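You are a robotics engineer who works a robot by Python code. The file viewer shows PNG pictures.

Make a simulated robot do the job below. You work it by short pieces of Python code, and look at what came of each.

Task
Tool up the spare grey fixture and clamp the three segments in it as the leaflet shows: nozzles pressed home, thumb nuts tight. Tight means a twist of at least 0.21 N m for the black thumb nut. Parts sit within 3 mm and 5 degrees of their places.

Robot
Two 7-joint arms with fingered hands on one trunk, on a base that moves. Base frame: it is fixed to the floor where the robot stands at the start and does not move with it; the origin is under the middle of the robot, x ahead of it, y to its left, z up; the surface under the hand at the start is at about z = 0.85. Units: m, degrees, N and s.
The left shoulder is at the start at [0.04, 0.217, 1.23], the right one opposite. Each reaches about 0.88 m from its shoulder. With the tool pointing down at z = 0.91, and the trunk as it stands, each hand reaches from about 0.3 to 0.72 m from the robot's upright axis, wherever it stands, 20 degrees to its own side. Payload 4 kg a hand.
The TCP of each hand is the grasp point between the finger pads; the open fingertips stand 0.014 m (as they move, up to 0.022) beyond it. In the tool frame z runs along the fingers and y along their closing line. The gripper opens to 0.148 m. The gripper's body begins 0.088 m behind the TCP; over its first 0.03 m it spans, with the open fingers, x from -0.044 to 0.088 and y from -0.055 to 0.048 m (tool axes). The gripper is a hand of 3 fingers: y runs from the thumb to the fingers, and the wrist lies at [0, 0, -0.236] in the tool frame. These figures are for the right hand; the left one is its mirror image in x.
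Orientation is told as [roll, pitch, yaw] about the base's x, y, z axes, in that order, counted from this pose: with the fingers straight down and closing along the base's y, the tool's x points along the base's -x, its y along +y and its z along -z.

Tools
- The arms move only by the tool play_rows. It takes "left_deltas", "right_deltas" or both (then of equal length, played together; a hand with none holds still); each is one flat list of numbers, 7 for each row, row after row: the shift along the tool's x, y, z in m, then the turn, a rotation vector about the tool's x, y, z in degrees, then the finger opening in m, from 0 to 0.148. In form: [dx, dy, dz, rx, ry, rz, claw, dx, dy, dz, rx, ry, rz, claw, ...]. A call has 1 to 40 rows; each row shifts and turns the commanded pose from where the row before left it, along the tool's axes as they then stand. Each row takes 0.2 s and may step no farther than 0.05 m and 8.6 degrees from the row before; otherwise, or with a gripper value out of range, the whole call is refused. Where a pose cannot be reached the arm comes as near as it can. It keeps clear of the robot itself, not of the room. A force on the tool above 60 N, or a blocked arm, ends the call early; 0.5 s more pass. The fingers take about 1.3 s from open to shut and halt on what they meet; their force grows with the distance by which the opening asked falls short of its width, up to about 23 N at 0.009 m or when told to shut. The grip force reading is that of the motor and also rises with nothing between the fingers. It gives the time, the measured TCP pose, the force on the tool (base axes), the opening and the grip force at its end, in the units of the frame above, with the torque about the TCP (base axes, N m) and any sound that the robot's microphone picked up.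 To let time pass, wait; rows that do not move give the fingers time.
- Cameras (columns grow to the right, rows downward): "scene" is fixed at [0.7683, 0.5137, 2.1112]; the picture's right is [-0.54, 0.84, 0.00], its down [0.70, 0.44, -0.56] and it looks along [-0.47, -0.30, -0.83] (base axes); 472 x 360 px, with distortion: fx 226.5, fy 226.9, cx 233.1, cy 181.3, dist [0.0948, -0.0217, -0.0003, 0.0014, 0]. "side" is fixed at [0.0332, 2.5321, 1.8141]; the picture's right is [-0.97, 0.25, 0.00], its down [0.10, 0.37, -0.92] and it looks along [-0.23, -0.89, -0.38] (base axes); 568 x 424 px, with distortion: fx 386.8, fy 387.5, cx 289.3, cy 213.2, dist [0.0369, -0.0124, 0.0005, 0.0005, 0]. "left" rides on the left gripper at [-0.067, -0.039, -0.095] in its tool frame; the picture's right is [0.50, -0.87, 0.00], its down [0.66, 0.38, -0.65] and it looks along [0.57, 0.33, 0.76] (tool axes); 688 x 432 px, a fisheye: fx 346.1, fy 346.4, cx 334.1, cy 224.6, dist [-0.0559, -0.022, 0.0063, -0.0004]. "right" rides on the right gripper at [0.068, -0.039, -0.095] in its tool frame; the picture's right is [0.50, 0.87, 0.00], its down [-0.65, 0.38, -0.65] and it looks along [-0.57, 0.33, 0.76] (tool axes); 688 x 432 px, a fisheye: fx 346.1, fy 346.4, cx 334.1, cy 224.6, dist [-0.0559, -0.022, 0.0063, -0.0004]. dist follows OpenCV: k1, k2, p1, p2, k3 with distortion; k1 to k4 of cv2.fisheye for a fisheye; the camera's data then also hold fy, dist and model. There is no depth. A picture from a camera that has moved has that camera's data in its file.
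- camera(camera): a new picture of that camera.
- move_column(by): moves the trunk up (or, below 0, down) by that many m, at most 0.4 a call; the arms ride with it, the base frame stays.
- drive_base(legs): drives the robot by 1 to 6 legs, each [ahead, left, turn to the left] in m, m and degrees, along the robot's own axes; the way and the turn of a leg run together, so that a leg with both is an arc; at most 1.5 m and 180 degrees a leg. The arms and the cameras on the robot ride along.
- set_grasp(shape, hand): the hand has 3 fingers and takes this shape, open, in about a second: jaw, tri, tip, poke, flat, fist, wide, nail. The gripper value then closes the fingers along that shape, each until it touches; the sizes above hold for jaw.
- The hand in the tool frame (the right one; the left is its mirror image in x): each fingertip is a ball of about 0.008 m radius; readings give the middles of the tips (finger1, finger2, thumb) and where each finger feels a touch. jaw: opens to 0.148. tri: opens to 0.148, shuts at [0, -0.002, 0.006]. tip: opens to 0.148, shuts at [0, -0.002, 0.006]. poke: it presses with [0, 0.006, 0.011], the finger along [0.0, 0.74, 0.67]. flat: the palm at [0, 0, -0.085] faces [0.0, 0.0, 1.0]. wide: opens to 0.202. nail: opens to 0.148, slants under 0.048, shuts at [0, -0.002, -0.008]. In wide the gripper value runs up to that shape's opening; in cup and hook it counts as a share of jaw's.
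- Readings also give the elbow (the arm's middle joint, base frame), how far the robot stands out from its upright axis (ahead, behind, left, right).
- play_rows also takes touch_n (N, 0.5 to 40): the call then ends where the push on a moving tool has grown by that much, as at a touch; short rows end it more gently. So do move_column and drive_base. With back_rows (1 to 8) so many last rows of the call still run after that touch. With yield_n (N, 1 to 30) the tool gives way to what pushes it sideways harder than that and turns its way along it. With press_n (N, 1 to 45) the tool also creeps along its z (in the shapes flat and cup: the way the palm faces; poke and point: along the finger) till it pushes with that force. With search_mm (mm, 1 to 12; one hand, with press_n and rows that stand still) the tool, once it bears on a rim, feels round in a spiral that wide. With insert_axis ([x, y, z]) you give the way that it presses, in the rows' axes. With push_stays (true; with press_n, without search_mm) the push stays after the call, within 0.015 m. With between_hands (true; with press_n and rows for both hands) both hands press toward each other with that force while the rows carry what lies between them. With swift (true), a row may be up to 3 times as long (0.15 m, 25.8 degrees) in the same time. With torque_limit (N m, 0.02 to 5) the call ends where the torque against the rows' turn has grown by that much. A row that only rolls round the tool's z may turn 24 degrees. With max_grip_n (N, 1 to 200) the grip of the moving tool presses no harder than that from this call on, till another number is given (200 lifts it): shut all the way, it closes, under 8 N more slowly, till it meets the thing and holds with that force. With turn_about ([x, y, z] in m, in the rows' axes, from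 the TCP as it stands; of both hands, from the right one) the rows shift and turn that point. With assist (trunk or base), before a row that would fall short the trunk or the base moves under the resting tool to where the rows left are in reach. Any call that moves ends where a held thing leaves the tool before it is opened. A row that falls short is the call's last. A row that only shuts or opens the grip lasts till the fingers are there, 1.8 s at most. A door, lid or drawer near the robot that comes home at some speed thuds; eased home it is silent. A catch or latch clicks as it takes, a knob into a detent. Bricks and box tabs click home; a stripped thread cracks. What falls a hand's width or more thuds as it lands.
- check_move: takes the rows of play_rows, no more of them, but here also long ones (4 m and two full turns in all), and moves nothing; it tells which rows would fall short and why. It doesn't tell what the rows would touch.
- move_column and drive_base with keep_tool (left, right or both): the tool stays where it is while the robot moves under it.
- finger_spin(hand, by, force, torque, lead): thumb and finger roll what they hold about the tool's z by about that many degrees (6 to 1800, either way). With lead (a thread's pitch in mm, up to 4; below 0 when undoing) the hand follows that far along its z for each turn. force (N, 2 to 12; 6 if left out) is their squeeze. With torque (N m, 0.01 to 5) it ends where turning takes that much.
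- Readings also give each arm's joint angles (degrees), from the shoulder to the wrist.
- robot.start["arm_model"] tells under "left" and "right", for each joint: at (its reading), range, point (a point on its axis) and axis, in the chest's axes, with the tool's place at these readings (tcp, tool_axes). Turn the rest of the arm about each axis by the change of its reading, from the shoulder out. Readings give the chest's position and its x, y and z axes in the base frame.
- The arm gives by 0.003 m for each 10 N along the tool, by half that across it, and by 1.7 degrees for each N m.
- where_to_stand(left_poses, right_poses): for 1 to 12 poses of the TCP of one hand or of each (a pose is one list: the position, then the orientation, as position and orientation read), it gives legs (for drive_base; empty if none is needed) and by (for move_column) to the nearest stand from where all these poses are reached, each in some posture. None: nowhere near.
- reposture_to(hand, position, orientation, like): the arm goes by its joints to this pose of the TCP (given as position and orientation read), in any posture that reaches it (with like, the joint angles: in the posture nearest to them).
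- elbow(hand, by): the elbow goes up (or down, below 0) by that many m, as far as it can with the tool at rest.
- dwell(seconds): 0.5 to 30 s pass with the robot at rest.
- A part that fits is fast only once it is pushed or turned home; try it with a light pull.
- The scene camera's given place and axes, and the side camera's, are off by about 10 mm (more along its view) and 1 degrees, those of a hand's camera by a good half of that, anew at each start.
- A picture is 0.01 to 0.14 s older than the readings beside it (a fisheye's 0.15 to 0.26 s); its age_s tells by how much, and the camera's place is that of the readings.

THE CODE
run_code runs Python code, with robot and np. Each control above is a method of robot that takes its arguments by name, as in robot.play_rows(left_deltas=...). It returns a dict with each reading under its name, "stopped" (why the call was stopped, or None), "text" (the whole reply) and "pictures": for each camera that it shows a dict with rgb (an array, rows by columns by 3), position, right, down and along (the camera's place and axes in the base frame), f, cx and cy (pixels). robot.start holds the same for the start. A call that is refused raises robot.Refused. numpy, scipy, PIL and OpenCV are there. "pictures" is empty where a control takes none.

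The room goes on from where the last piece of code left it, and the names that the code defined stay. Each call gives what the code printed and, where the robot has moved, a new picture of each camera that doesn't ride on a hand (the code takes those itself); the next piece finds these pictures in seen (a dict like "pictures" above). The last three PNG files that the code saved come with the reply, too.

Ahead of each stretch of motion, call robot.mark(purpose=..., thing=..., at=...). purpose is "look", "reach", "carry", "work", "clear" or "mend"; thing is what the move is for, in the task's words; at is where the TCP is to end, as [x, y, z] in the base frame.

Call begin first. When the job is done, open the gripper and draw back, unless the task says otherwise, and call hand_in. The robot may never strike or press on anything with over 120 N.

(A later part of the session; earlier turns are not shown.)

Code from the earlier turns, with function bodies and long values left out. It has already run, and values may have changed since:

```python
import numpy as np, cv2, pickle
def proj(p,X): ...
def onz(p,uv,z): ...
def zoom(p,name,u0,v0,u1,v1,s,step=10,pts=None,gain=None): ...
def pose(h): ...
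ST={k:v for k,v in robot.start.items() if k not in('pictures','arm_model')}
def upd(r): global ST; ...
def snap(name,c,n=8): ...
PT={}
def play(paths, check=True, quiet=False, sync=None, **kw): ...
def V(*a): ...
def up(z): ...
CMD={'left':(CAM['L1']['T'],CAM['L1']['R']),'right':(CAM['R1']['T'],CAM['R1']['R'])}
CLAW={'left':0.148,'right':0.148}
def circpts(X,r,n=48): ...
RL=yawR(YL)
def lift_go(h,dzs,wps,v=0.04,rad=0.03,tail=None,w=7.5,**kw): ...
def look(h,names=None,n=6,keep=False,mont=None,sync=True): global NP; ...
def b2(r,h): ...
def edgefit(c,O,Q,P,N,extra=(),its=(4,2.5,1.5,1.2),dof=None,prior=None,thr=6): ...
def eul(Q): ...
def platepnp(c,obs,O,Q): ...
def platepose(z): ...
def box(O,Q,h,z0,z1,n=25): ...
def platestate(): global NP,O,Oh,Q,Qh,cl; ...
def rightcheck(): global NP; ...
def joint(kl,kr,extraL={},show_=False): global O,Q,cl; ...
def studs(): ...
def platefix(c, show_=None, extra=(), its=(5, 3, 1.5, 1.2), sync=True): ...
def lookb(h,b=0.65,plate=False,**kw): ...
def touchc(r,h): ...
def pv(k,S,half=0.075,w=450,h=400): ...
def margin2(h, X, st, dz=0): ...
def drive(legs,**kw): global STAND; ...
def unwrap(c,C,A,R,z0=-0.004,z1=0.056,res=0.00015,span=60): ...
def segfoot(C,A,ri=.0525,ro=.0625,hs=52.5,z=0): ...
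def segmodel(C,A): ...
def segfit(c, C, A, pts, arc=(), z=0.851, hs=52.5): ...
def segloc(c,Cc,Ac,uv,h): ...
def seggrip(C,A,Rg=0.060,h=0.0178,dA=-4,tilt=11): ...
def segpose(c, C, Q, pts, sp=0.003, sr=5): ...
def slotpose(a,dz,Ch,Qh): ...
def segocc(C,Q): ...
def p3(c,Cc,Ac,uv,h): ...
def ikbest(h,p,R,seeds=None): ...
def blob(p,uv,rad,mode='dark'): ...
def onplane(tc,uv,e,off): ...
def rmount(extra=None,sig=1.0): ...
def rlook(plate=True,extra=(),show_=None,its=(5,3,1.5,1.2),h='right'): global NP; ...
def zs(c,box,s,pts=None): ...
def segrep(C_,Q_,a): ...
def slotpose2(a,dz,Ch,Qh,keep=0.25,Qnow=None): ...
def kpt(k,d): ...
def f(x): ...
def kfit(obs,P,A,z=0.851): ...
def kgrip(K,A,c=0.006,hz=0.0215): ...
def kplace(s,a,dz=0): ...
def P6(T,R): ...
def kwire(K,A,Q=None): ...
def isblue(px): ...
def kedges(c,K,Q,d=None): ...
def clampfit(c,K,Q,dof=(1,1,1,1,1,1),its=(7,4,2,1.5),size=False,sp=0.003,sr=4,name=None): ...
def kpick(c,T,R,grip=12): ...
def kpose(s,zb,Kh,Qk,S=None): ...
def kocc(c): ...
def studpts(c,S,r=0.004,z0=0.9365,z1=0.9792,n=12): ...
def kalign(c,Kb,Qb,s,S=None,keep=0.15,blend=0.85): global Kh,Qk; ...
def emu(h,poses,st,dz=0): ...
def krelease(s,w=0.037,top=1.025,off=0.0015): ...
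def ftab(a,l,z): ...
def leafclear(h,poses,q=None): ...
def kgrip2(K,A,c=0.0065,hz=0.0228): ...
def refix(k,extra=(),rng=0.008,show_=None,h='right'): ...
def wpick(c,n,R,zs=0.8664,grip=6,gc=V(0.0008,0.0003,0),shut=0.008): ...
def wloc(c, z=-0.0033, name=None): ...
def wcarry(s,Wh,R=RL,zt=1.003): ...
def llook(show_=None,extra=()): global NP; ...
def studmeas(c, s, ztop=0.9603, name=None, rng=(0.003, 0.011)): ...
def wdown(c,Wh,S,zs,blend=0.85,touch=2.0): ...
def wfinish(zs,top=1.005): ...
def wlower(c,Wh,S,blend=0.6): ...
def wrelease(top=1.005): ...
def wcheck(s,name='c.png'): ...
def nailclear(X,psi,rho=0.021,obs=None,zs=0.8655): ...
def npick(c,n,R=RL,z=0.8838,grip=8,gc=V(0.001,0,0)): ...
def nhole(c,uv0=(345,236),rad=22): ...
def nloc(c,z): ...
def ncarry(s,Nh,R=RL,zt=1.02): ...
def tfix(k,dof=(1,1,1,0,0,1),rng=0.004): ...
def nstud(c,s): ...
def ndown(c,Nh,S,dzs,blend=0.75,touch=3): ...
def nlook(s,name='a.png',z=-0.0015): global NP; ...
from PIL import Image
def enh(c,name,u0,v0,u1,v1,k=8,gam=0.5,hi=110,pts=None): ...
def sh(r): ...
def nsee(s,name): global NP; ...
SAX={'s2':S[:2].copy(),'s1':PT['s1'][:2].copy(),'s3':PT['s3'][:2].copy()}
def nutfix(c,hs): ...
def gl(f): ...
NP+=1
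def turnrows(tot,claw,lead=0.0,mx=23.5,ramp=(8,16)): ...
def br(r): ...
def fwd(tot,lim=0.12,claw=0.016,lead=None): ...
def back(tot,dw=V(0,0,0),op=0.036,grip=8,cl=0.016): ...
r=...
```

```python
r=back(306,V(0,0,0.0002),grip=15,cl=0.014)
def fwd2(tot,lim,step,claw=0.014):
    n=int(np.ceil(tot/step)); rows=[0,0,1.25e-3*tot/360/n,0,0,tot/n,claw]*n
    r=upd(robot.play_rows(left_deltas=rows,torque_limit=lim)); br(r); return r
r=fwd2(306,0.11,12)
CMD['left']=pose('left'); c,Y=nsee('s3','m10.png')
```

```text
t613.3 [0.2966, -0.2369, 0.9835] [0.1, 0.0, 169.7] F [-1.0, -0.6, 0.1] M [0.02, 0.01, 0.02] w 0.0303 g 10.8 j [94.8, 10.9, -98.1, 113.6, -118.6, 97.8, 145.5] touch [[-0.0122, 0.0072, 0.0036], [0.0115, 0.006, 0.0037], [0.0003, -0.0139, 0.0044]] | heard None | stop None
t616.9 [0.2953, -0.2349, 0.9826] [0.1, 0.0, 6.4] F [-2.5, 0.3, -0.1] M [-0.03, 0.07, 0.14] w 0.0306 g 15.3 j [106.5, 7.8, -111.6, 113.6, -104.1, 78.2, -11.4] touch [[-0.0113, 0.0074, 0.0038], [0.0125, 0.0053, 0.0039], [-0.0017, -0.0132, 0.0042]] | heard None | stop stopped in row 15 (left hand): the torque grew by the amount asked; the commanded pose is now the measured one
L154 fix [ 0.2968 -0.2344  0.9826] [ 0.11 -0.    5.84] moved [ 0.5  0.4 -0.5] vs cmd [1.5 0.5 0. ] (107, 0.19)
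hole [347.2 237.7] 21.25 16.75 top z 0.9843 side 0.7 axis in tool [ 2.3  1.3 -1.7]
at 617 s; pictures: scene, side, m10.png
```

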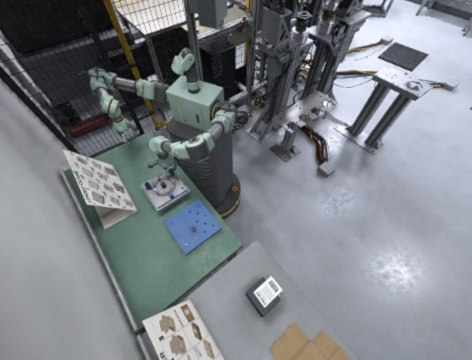

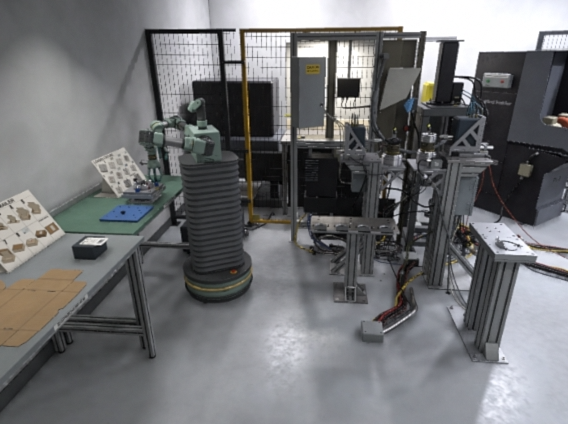

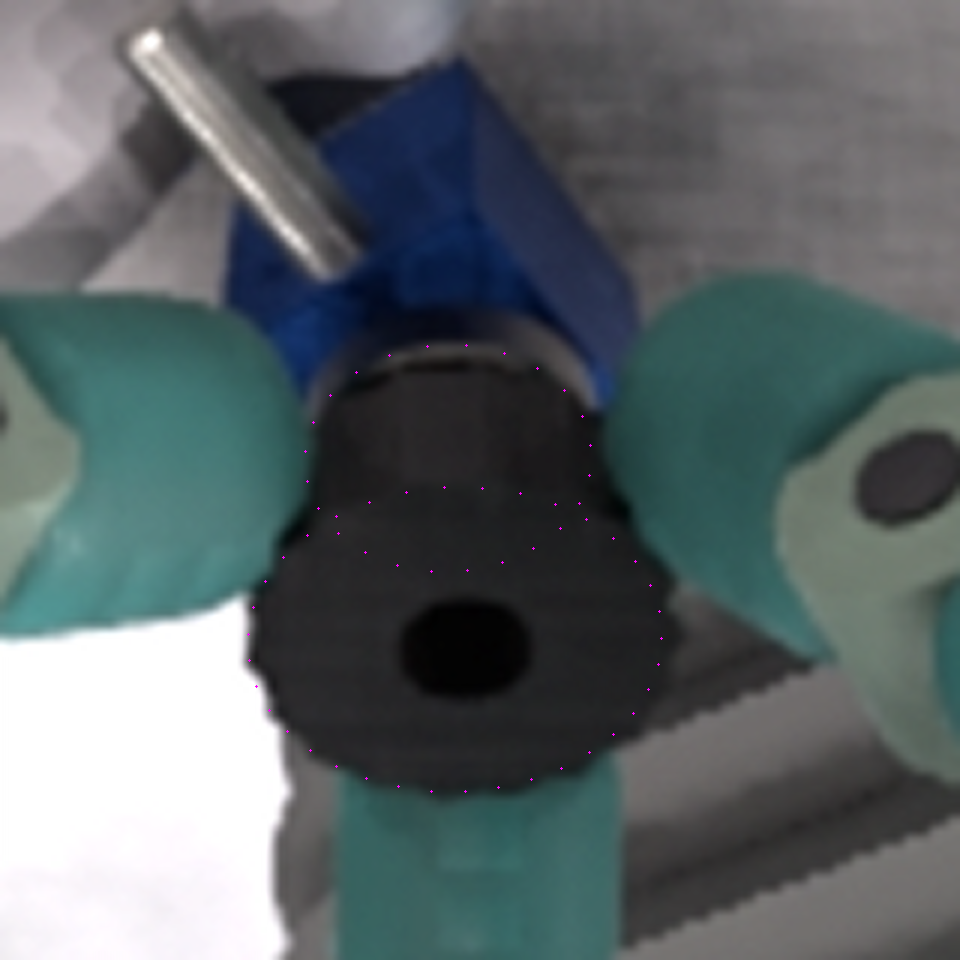

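```python
r=fwd2(90,0.17,3)
CMD['left']=pose('left'); c,Y=nsee('s3','m11.png'); print(nstud(c,'s3'))
print([robot.camera(camera='left').get('left_ft_torque') for _ in range(4)])
```

```text
t619.5 [0.2959, -0.2339, 0.9833] [0.0, -0.1, -9.7] F [-1.0, 1.1, -0.3] M [-0.03, -0.02, 0.29] w 0.0304 g 14.9 j [107.3, 7.4, -112.5, 113.8, -103.2, 76.9, -27.0] touch [[-0.0123, 0.0069, 0.004], [0.0117, 0.0058, 0.003], [-0.0005, -0.0143, 0.0034]] | heard None | stop stopped in row 7 (left hand): the torque grew by the amount asked; the commanded pose is now the measured one
L155 fix [ 0.2958 -0.2345  0.9825] [  0.05  -0.06 -10.03] moved [ 0.1  0.3 -1. ] vs cmd [-0.1 -0.6 -0.8] (73, 0.14)
hole [346.8 236.5] 21.0 16.5 top z 0.9844 side 0.4 axis in tool [ 1.6  0.9 -1.9]
clamp n 57 med 0.20 dims [26.  22.  23.8] hole d 13.1 shift [-0.6  0.6  0. ] rot [-0.  -0.  -0.2]
(array([ 0.29510572, -0.23312171,  0.9365    ]), np.float64(-0.14999999999997726))
[None, None, None, None]
at 619 s; pictures: scene, side, m11.png
```

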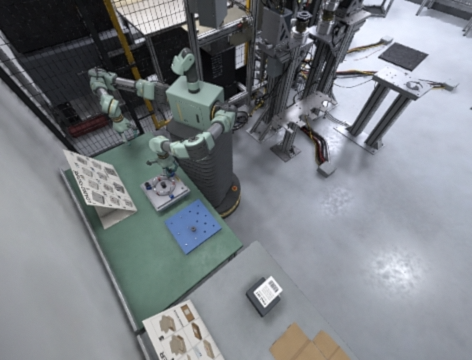

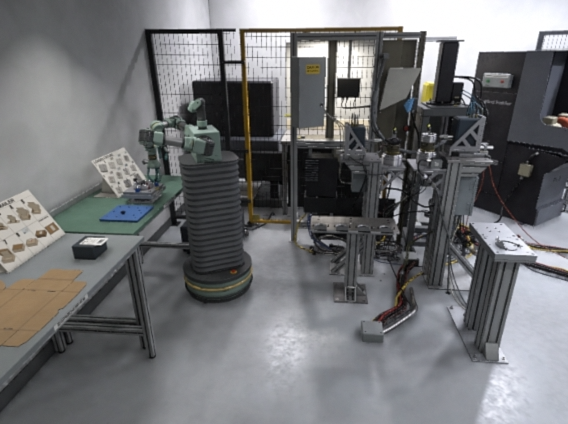

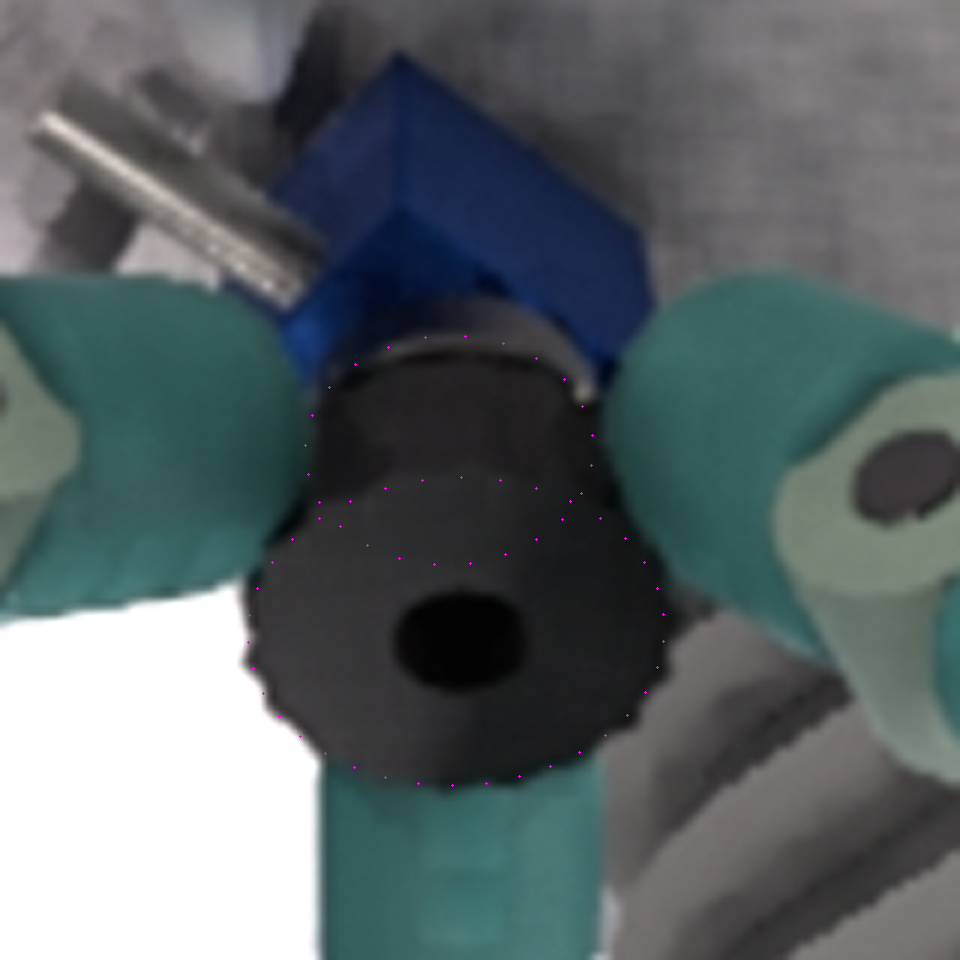

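```python
def flute(k,s,z=0.9843):
    c=tfix(k); uv,w_,h_=nhole(c); X=onz(c,uv,z)
    an=np.radians(np.arange(0,360,0.75)); rr=np.linspace(0.0105,0.016,56)
    P=np.array([[X[0]+r_*np.cos(a_),X[1]+r_*np.sin(a_),z] for r_ in rr for a_ in an]); U=proj(c,P).reshape(len(rr),len(an),2).astype(np.float32)
    im=cv2.remap(c['rgb'].astype(np.float32),U[...,0],U[...,1],cv2.INTER_CUBIC)
    return cv2.resize(np.clip((np.clip(im,0,255)/160)**0.7*255,0,255).astype(np.uint8),(1440,112),interpolation=cv2.INTER_CUBIC),im
ims=[]; raw={}
for k_,s_ in (('L142','s2'),('L143','s2'),('L154','s3'),('L155','s3')):
    a_,raw[k_]=flute(k_,s_); ims+= [a_,np.zeros((6,1440,3),np.uint8)]
Image.fromarray(np.vstack(ims)).save('fl1.png')
```

```text
L142 fix [ 0.4379 -0.2859  0.9804] [ 0.84 -0.31 23.86] moved [ 0.2  0.1 -0.6] vs cmd [142.  -52.   -2.9] (106, 0.13)
L143 fix [ 0.4375 -0.2864  0.9815] [ 1.04  0.15 -6.6 ] moved [ 1.  -0.1  0.9] vs cmd [141.6 -52.5  -1.8] (89, 0.1)
L154 fix [ 0.2968 -0.2344  0.9826] [ 0.11 -0.    5.84] moved [ 0.5  0.4 -0.5] vs cmd [ 0.9 -0.5 -0.7] (107, 0.19)
L155 fix [ 0.2958 -0.2345  0.9825] [  0.05  -0.06 -10.03] moved [ 0.1  0.3 -1. ] vs cmd [-0.1 -0.6 -0.8] (73, 0.14)
at 619 s; pictures: fl1.png
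```

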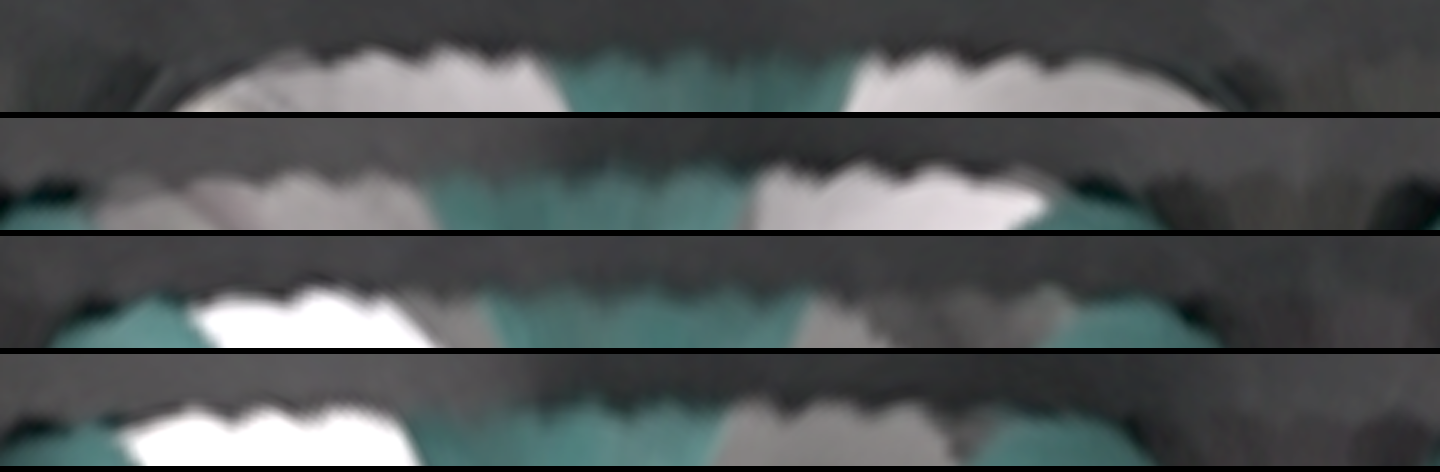

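```python
CMD['left']=(c['T'].copy(),c['R'].copy()); CLAW['left']=0.014
p0,Rc=CMD['left']
N_=PT['N2']; H=V(N_[0],N_[1],0.925)-RL@V(0.001,0,0); d=H-p0; d[2]=0; d/=np.linalg.norm(d)
robot.mark(purpose='clear',thing='thumb nut',at=[float(p0[0]),float(p0[1]),0.995])
r=play({'left':([(p0,Rc)],[0.036])},max_grip_n=8)
robot.mark(purpose='reach',thing='thumb nut',at=[float(H[0]),float(H[1]),0.8838])
r=lift_go('left',[0.005,0.012],[(V(p0[0],p0[1],1.022)+0.02*d,None,0.038),(V(p0[0],p0[1],1.022)+0.23*d,None,0.04),(H+up(0.035),RL,0.04),(H,RL,0.04)],v=0.04,rad=[0.02,0.06,0.02])
c=look('left',sync=False)
zoom(c,'p1.png',220,90,470,330,4,20,proj(c,np.vstack([circpts(PT['N2'],0.013,24),circpts(PT['N2'],0.004,12)])),0.6)
print(c['T'],eul(c['R']),CMD['left'][0],(c['R'].T@(PT['N2']-c['T'])*1000).round(1))
```

```text
t620.9 [0.2964, -0.2339, 0.9831] [0.0, 0.0, -10.0] F[-0.57, 0.68, 0.34] w0.0338 g0.0 | left_touch: [-, -, [-0.0001, -0.0148, 0.0051]]
t624.3 [0.4895, 0.0744, 0.9243] [0.0, -0.4, -19.3] F[1.4, -0.1, -0.5] w0.0397 g0.1
L156 tool [0.4888 0.0739 0.9252] [  0.    -0.35 -19.29] d [-0.3  0.4  0.3] used N2 rms 0.03 bad []
[0.48883523 0.07390942 0.92520971] [180.     0.35 160.71] [0.48887024 0.07210332 0.925     ] [ 0.6 -1.7 40. ]
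at 624 s; pictures: scene, side, p1.png
```

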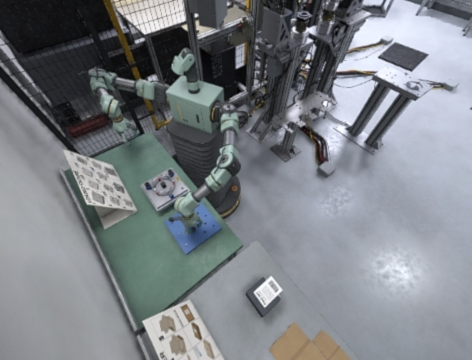

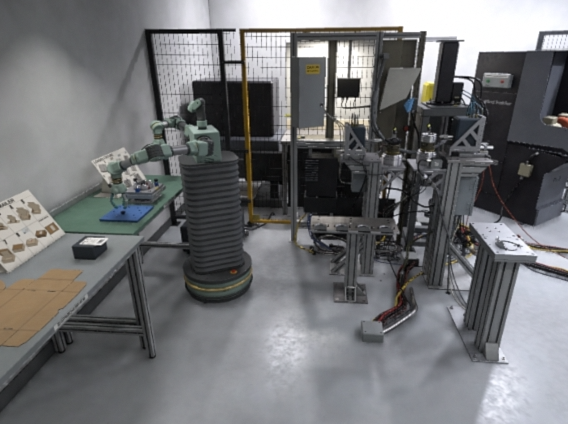

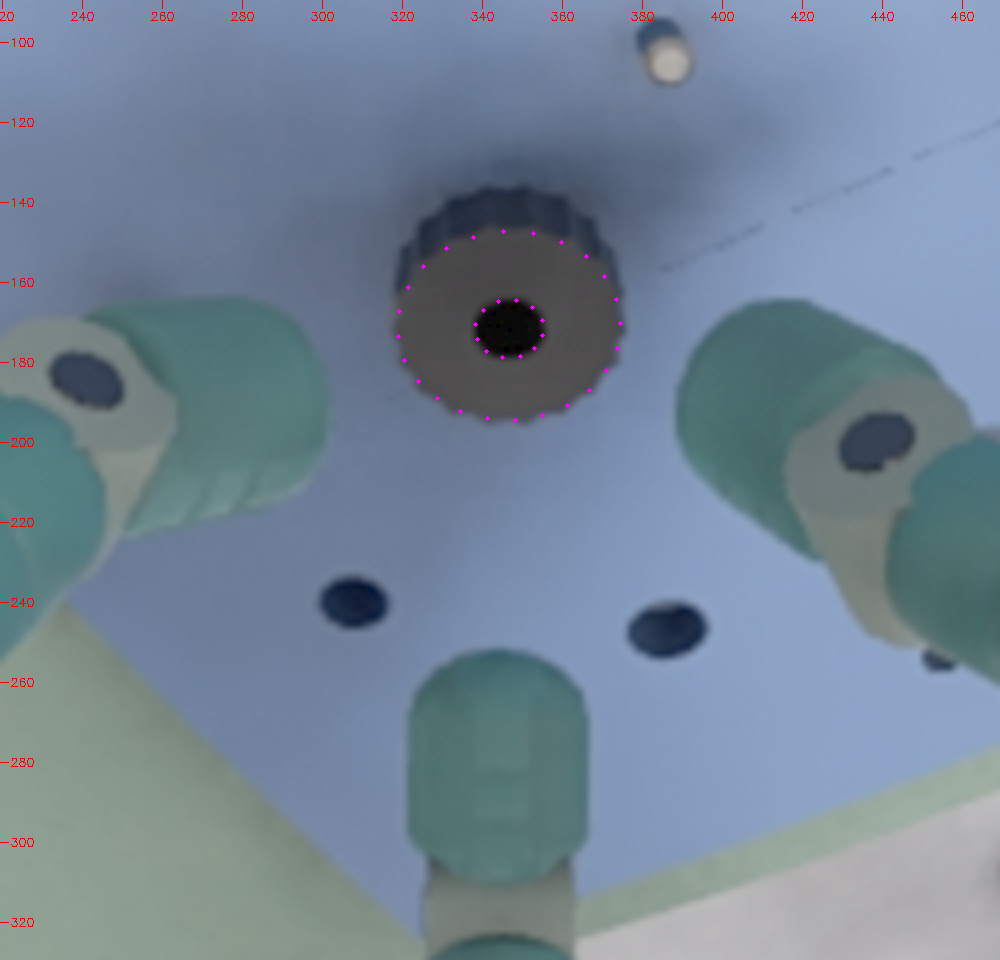

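```python
r=npick(c,'N2',gc=V(0.0015,0.0006,0))
NP+=1; k='L%d'%NP; c1=snap(k,'left',8); c1c=dict(c); c1c['rgb']=c1['rgb']
Nh,uv,w_,h_=nloc(c1c,-0.002); print((Nh*1000).round(1),uv,w_,h_)
ok=r['left_gripper_force']>6 and 0.025<r['left_gripper_width']<0.032 and all(isinstance(t_,list) for t_ in r['left_touch']) and abs(uv[0]-345)<6 and abs(uv[1]-236)<5
print(ok)
if ok:
    r=ncarry('s1',Nh)
    c,S,Nh=nlook('s1','p2.png',z=-0.002)
```

```text
t628.2 [0.4891, 0.0693, 0.8838] [0.0, 0.0, -19.3] F[0.07, 0.12, 0.19] w0.0286 g7.4 | left_touch: [[-0.0132, 0.0057, 0.0048], [0.0121, 0.0056, 0.0053], [-0.0011, -0.0134, 0.0055]]
[[-0.0171, 0.0102, 0.0052], [0.0164, 0.0092, 0.0047], [0.0005, -0.0194, 0.0045]] [-0.00057108  0.0003178 ]
[ 1.2  0.6 -2. ] [345.80239048 235.64379739] 22.75 16.75
True
t631.3 [0.4113, -0.1373, 1.0025] [0.0, 0.0, -19.3] F[0.2, -0.1, -1.0] w0.0281 g8.1 | left_touch: [[-0.0135, 0.0071, 0.005], [0.0104, 0.0067, 0.0052], [-0.001, -0.014, 0.0049]]
L158 fix [ 0.4115 -0.138   1.0018] [ 1.000e-02 -7.000e-02 -1.945e+01] moved [ 0.1 -0.4 -0.5] vs cmd [ 0.2 -0.5 -0.4] (104, 0.1)
clamp n 66 med 0.25 dims [26.  22.  23.8] hole d 15.9 shift [-0.2  0.2 -0. ] rot [-0.   0.  -0.5]
nut in tool [ 1.   0.7 -2. ] [345.3 235.6] 22.5 17.0 off stud [ 0.9 -0.5] top z 1.0038 | on axis: top z 1.0027 side 0.3 clamp yaw -0.5
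at 631 s; pictures: scene, side, p2.png
```

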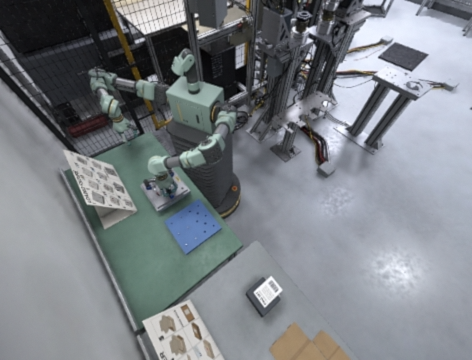

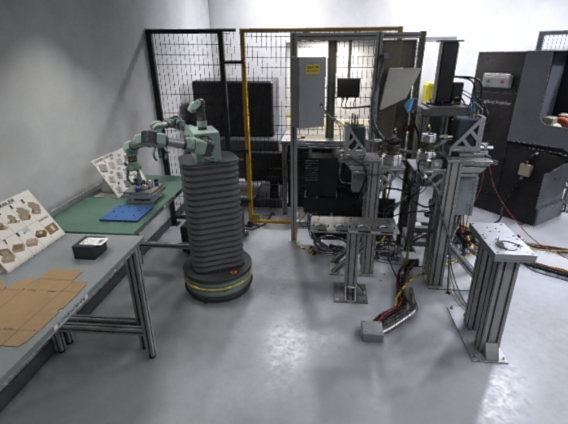

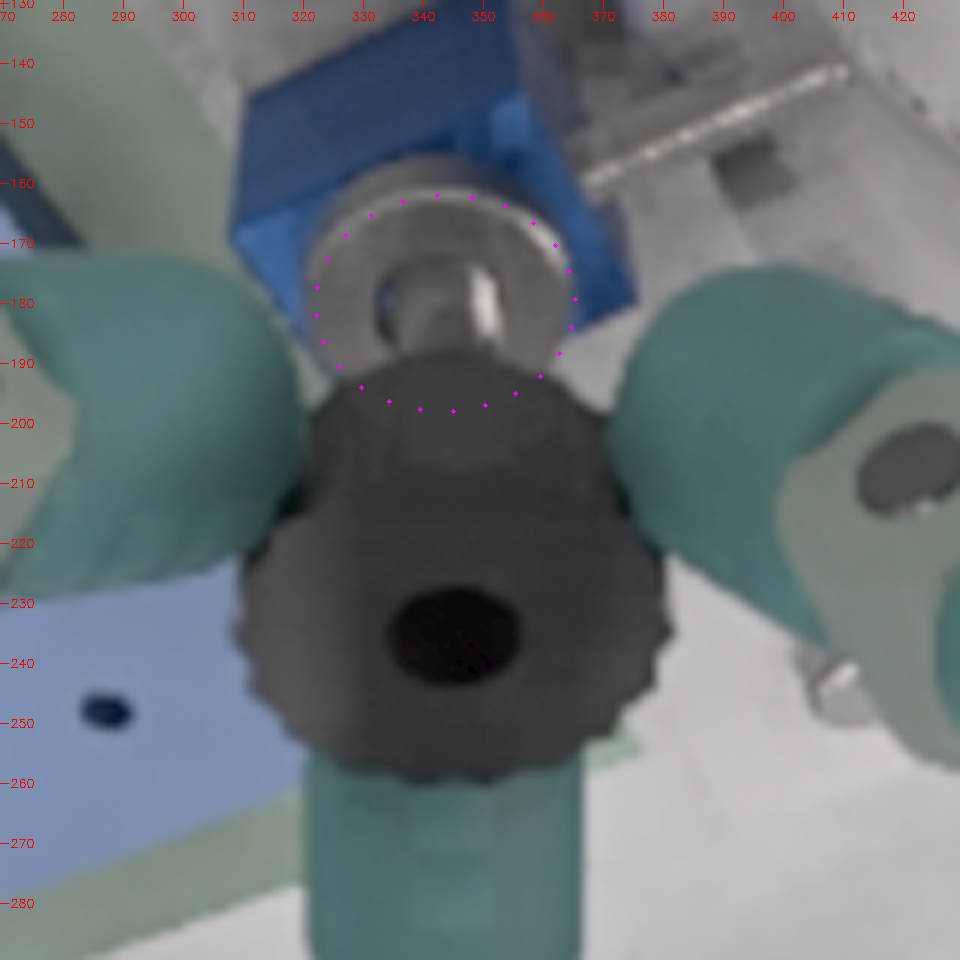

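```python
SAX['s1']=S[:2].copy()
r=ndown(c,Nh,S,[0.002,0.0045,0.007,0.01,0.0125,0.0142,0.015],blend=0.8,touch=3)
print(r['stopped'])
c,Y=nsee('s1','p3.png')
print(ST['left_joint angles'],ST["left joints allow a turn about the tool's z of"])
```

```text
t632.9 [0.4107, -0.1379, 0.9886] [0.0, 0.0, -19.3] F[-2.6, 2.4, 1.1] w0.0271 g7.6 | left_touch: [[-0.0129, 0.0074, 0.0046], [0.0121, 0.0066, 0.0045], [-0.0009, -0.0136, 0.0046]]
None
L159 fix [ 0.4105 -0.1375  0.9882] [ -0.04  -0.03 -19.39] moved [ 0.1  0.4 -0.2] vs cmd [-0.1 -0.4  1. ] (100, 0.1)
hole [345.6 235.3] 22.0 16.75 top z 0.9902 side 0.2 axis in tool [ 0.9  0.7 -1.9]
[107.6, 17.1, -117.9, 95.0, -96.5, 78.9, -67.9] [100.0, -270.0]
at 633 s; pictures: scene, side, p3.png
```

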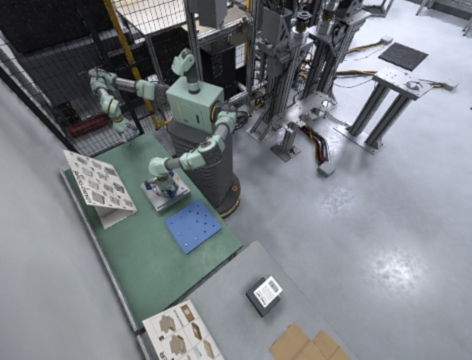

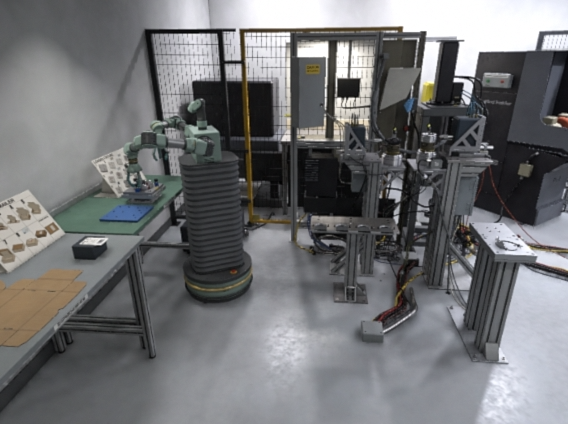

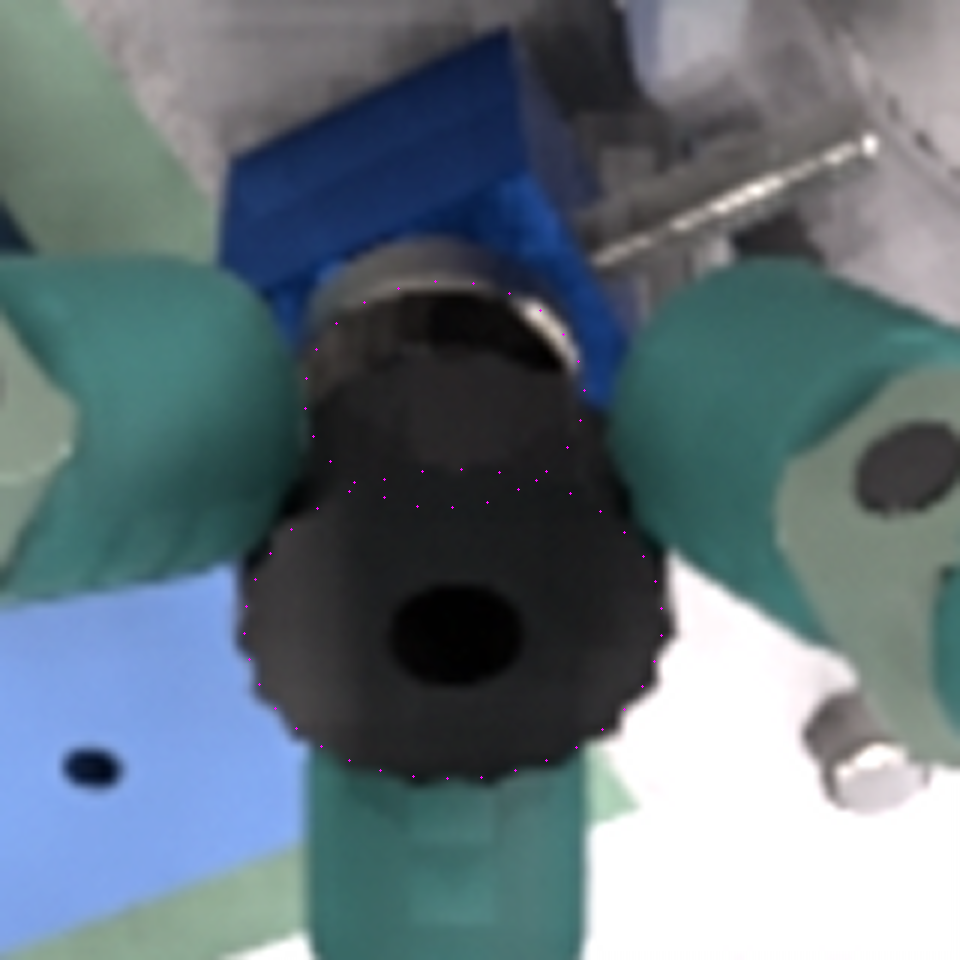

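```python
robot.mark(purpose='work',thing='thumb nut',at=[0.41,-0.137,0.983])
rows=turnrows(88,0.016,0.0003)
rr=robot.check_move(left_deltas=rows+turnrows(-308,0.036)); print(rr['text'])
if 'every row is in reach' in rr['text']:
    et=CMD['left'][1].T@V(-0.0005,0.0005,-0.0003)
    rows[0]+=float(et[0]); rows[1]+=float(et[1]); rows[2]+=float(et[2])
    r=upd(robot.play_rows(left_deltas=rows,torque_limit=0.12)); br(r)
    if not r['stopped']:
        F=np.array(r['left_wrist_force'])
        r=back(308,V(0.00012*F[0],0.00012*F[1],0.0003*max(F[2],0)+0.0002),grip=9)
        CMD['left']=pose('left'); c,Y=nsee('s1','p4.png')
        r=fwd(308,lim=0.14)
        CMD['left']=pose('left'); c,Y=nsee('s1','p5.png')
```

```text
every row is in reach
left fingertips at the last pose, as now bent (base frame): [[0.398, -0.154, 0.982], [0.429, -0.142, 0.982], [0.404, -0.12, 0.982]]
t634.6 [0.4107, -0.1376, 0.9877] [0.1, 0.3, -107.5] F [2.7, 1.4, 1.2] M [-0.02, 0.02, 0.06] w 0.0277 g 8.1 j [108.8, 16.5, -119.8, 95.2, -94.8, 77.0, -155.5] touch [[-0.0119, 0.0063, 0.0041], [0.0124, 0.0071, 0.0051], [-0.0011, -0.0139, 0.0056]] | heard None | stop None
t640.5 [0.4107, -0.1378, 0.9864] [-0.1, 0.0, -159.7] F [0.3, -0.7, -0.5] M [-0.04, -0.03, -0.02] w 0.0286 g 7.2 j [100.0, 19.8, -106.8, 94.7, -108.5, 90.7, 149.3] touch [[-0.0108, 0.0068, 0.005], [0.0113, 0.0068, 0.0052], [-0.0001, -0.0141, 0.0042]] | heard None | stop None
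L160 fix [ 0.4082 -0.1365  0.9865] [-1.9000e-01 -2.0000e-02 -1.5961e+02] moved [-3.   1.4 -0.4] vs cmd [-2.5  1.3  0.1] (81, 0.12)
hole [346.5 238.6] 22.5 16.75 top z 0.9897 side 0.1 axis in tool [ 1.5  0.6 -3.2]
t644.4 [0.4106, -0.1374, 0.9844] [0.2, -0.1, -107.7] F [2.0, -0.7, 0.2] M [-0.03, -0.02, 0.03] w 0.0279 g 9.5 j [108.2, 16.8, -119.7, 95.3, -95.2, 76.7, -155.6] touch [[-0.0124, 0.0077, 0.0051], [0.0103, 0.0085, 0.0045], [-0.0004, -0.013, 0.0046]] | heard None | stop None
L161 fix [ 0.4083 -0.1374  0.9851] [ 1.8000e-01 -2.0000e-02 -1.0769e+02] moved [-2.6 -0.2  0. ] vs cmd [-2.3 -0.   0.7] (134, 0.11)
hole [344.7 239.2] 22.75 16.75 top z 0.9886 side 0.0 axis in tool [ 1.3  1.2 -3.4]
at 644 s; pictures: scene, side, p4.png, p5.png
```

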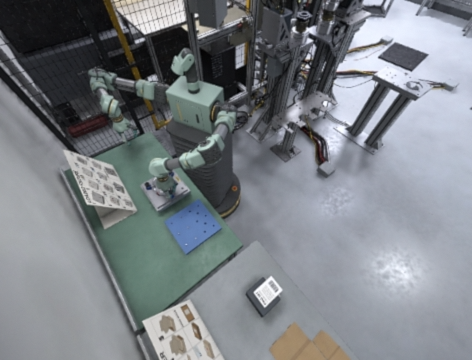

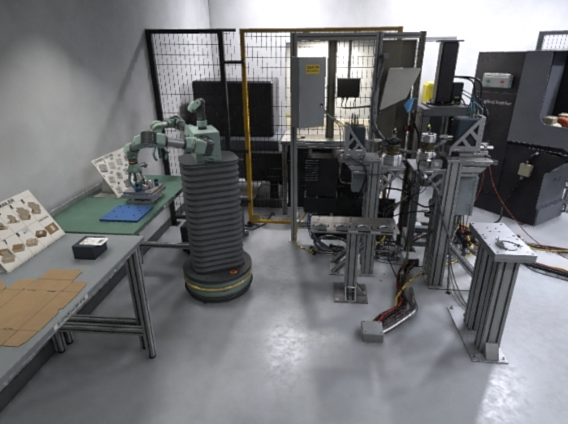

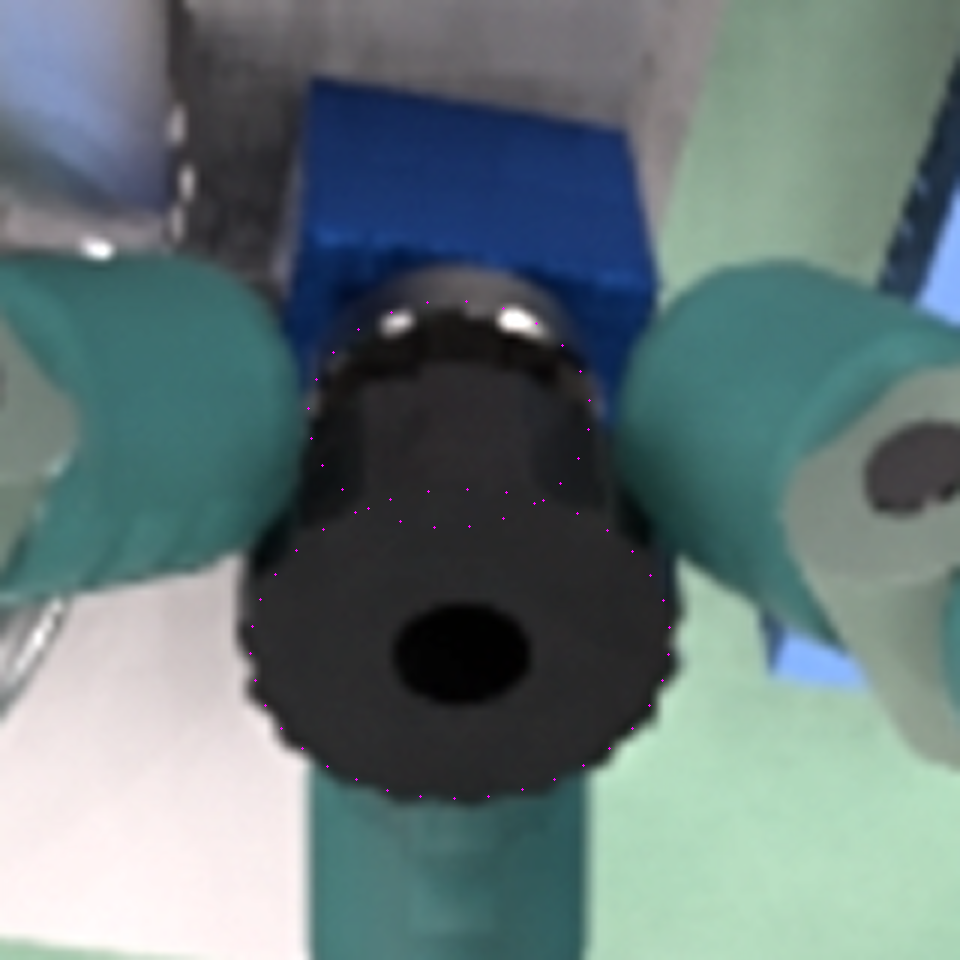

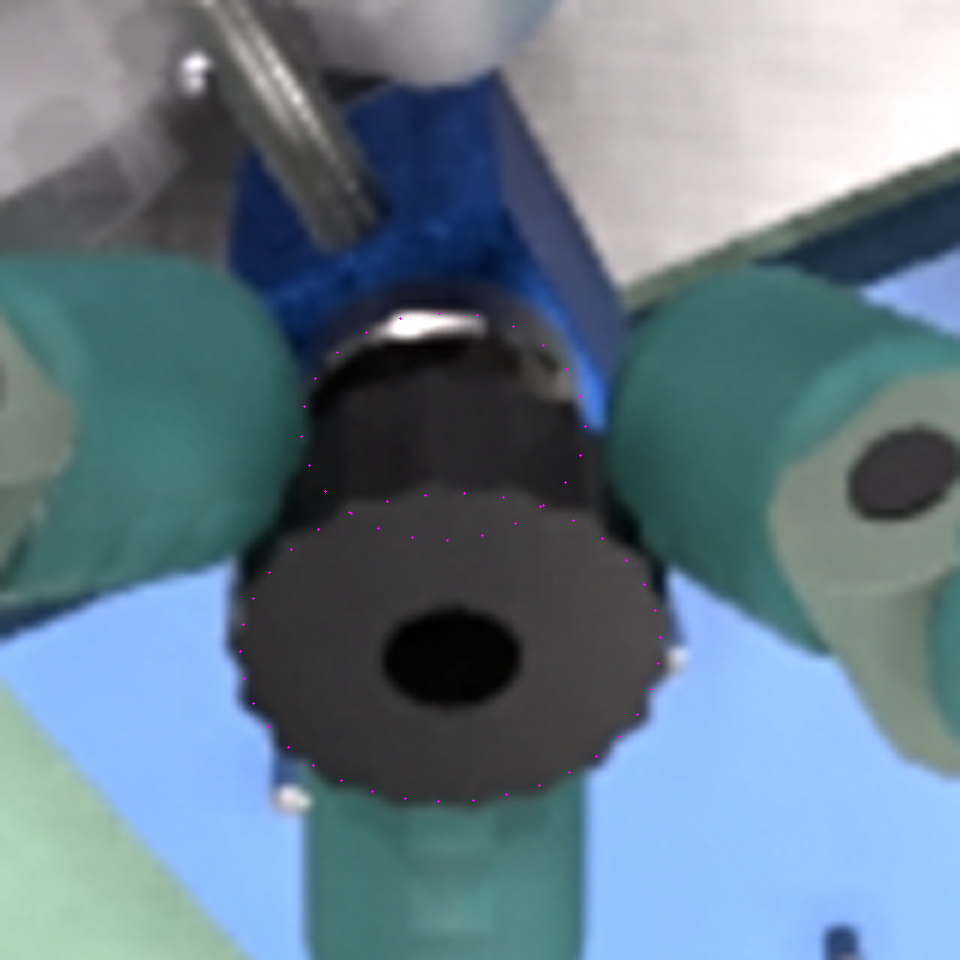

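```python
stop_=False
for i_ in range(3):
    r=back(308,V(0.0002,-0.0001,0.0006) if i_==0 else V(0,0,0.0004),grip=9)
    r=fwd(308,lim=0.14)
    if r['stopped']: stop_=True; break
if not stop_:
    r=back(308,V(0,0,0.0003),grip=15,cl=0.014)
    r=fwd2(308,0.11,12)
CMD['left']=pose('left'); c,Y=nsee('s1','p6.png')
```

```text
t650.8 [0.4104, -0.1383, 0.985] [-0.3, -0.2, -159.5] F [0.5, 0.3, 0.1] M [0.0, -0.01, -0.01] w 0.0301 g 5.9 j [100.1, 19.8, -106.8, 94.7, -108.3, 90.9, 149.4] touch [[-0.0108, 0.0074, 0.0036], [0.0124, 0.0071, 0.0038], [0.0008, -0.0136, 0.0051]] | heard None | stop None
t654.5 [0.4107, -0.1381, 0.9855] [0.2, 0.0, -107.7] F [0.5, -2.6, 0.1] M [-0.01, 0.0, 0.01] w 0.0292 g 9.2 j [108.4, 16.4, -120.5, 95.1, -94.4, 75.7, -155.4] touch [[-0.012, 0.0068, 0.0037], [0.0122, 0.0053, 0.0041], [0.0006, -0.0139, 0.0054]] | heard None | stop None
t660.5 [0.411, -0.138, 0.9861] [-0.2, 0.0, -159.8] F [0.7, -1.0, 0.1] M [-0.03, -0.03, 0.0] w 0.0304 g 9.0 j [100.0, 19.8, -107.4, 95.0, -108.3, 89.9, 149.8] touch [[-0.0124, 0.0062, 0.0035], [0.012, 0.0064, 0.0041], [0.0, -0.0142, 0.0038]] | heard None | stop None
t664.2 [0.4107, -0.1381, 0.9846] [-0.1, 0.0, -107.4] F [0.7, 1.5, 2.3] M [-0.01, 0.0, 0.03] w 0.0299 g 9.3 j [107.9, 16.3, -120.1, 94.8, -94.9, 76.4, -155.5] touch [[-0.0116, 0.0069, 0.0048], [0.0113, 0.0081, 0.0037], [-0.0009, -0.0139, 0.004]] | heard None | stop None
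t669.9 [0.4098, -0.1395, 0.984] [-0.2, -0.2, -159.6] F [1.0, -0.1, -0.9] M [-0.01, -0.02, 0.01] w 0.029 g 6.0 j [100.3, 19.5, -107.7, 94.8, -107.8, 89.5, 149.9] touch [[-0.0109, 0.0073, 0.0052], [0.0125, 0.0069, 0.0049], [-0.0001, -0.014, 0.0046]] | heard None | stop None
t673.7 [0.4105, -0.1375, 0.9826] [0.0, 0.0, -107.5] F [2.3, -1.8, -0.7] M [-0.01, 0.0, 0.07] w 0.0289 g 5.8 j [108.3, 16.4, -120.2, 95.0, -94.7, 76.4, -155.4] touch [[-0.0109, 0.0071, 0.005], [0.0124, 0.0076, 0.0046], [-0.0004, -0.0144, 0.0048]] | heard None | stop None
t679.7 [0.4102, -0.1371, 0.9821] [-0.1, 0.0, -159.5] F [-0.1, -0.7, 0.1] M [-0.01, 0.0, 0.0] w 0.0259 g 14.9 j [100.1, 19.6, -108.3, 94.8, -107.7, 88.7, 150.4] touch [[-0.0114, 0.0071, 0.0059], [0.0116, 0.0071, 0.0054], [0.0009, -0.0142, 0.0043]] | heard None | stop None
t683.5 [0.411, -0.1374, 0.9822] [0.1, 0.0, 23.2] F [-0.8, 2.8, 0.6] M [0.03, 0.02, 0.08] w 0.0251 g 14.8 j [105.6, 17.2, -117.0, 94.6, -98.6, 79.5, -25.0] touch [[-0.0113, 0.0074, 0.0053], [0.0126, 0.0071, 0.0046], [-0.0009, -0.0138, 0.0045]] | heard None | stop stopped in row 16 (left hand): the torque grew by the amount asked; the commanded pose is now the measured one
L162 fix [ 0.4118 -0.1368  0.9819] [ 0.16 -0.08 20.89] moved [ 0.9  0.9 -0.1] vs cmd [ 0.8  0.6 -0.3] (108, 0.11)
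hole [345.7 239.7] 21.5 16.5 top z 0.9854 side 0.0 axis in tool [ 1.7  1.  -3.5]
at 684 s; pictures: scene, side, p6.png
```

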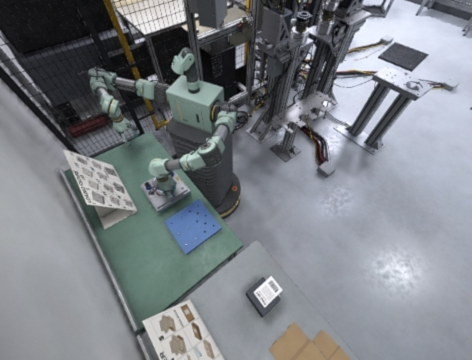

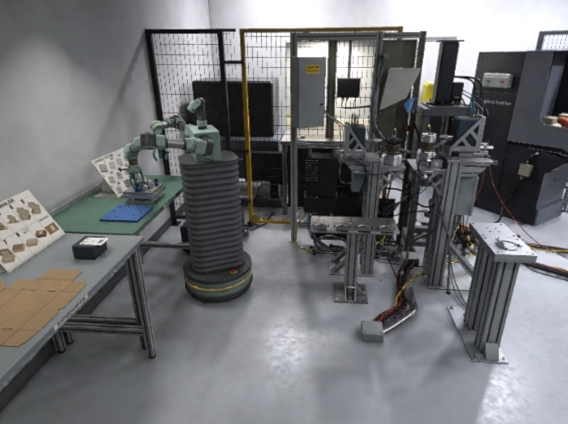

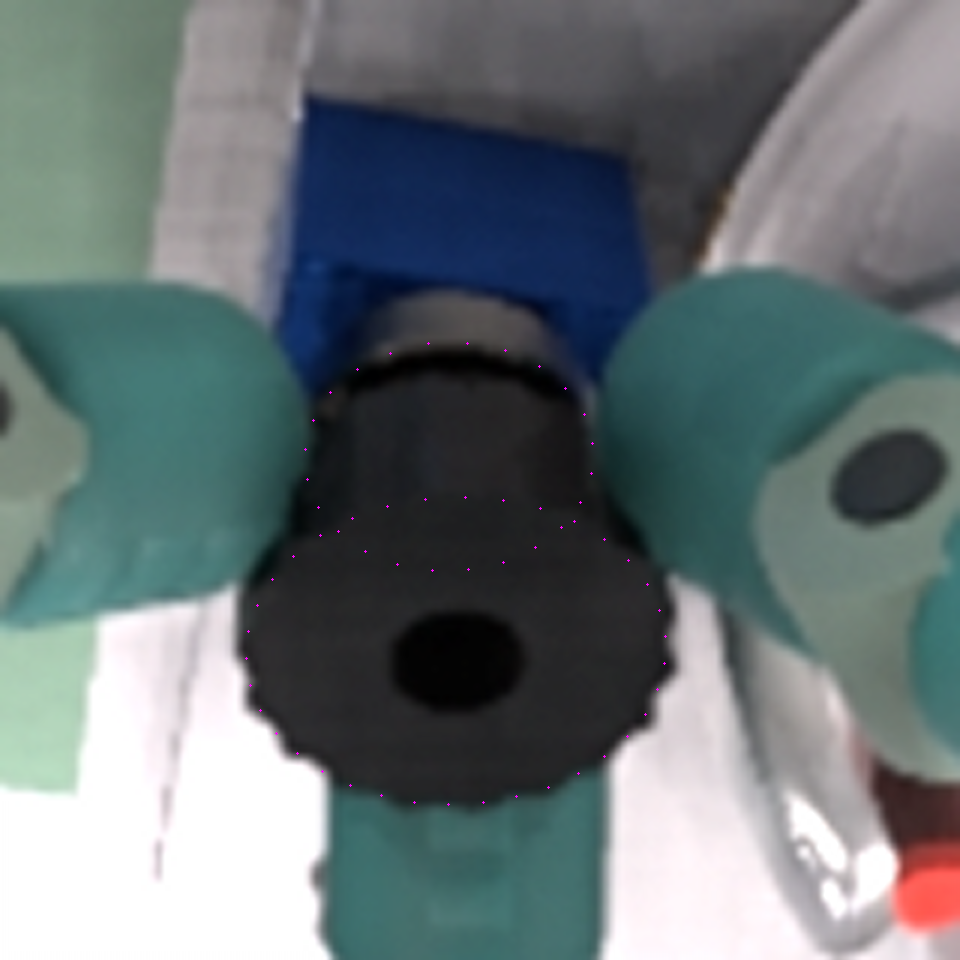

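```python
r=fwd2(108,0.235,3)
CMD['left']=pose('left'); c,Y=nsee('s1','p7.png'); print(nstud(c,'s1'))
ims=[]
for k_ in ('L162','L163'):
    a_,raw[k_]=flute(k_,'s1'); ims+= [a_,np.zeros((6,1440,3),np.uint8)]
Image.fromarray(np.vstack(ims)).save('fl2.png')
```

```text
t688.1 [0.4109, -0.1379, 0.9821] [0.3, 0.4, -2.8] F [1.3, -0.8, -0.5] M [0.04, 0.02, 0.28] w 0.0247 g 15.1 j [106.2, 16.8, -117.9, 94.5, -97.6, 78.9, -51.1] touch [[-0.0122, 0.0066, 0.0049], [0.0116, 0.0073, 0.0051], [0.0002, -0.0129, 0.0056]] | heard None | stop stopped in row 10 (left hand): the torque grew by the amount asked; the commanded pose is now the measured one
L163 fix [ 0.4113 -0.1381  0.9817] [ 0.3   0.27 -3.05] moved [-0.7 -0.3 -0.9] vs cmd [ 0.4 -0.2 -0.4] (97, 0.2)
hole [344.5 239.7] 21.75 16.25 top z 0.9852 side 0.1 axis in tool [ 1.5  1.5 -3.4]
clamp n 52 med 0.20 dims [26.  22.  23.8] hole d 9.1 shift [-0.1  0.5  0. ] rot [ 0.   0.  -2.3]
(array([ 0.41032566, -0.13606785,  0.9365    ]), np.float64(-2.3000000000000114))
L162 fix [ 0.4118 -0.1368  0.9819] [ 0.16 -0.08 20.89] moved [ 0.9  0.9 -0.1] vs cmd [ 0.9  1.1 -0.2] (108, 0.11)
L163 fix [ 0.4113 -0.1381  0.9817] [ 0.3   0.27 -3.05] moved [-0.7 -0.3 -0.9] vs cmd [ 0.4 -0.2 -0.4] (97, 0.2)
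at 688 s; pictures: scene, side, p7.png, fl2.png
```

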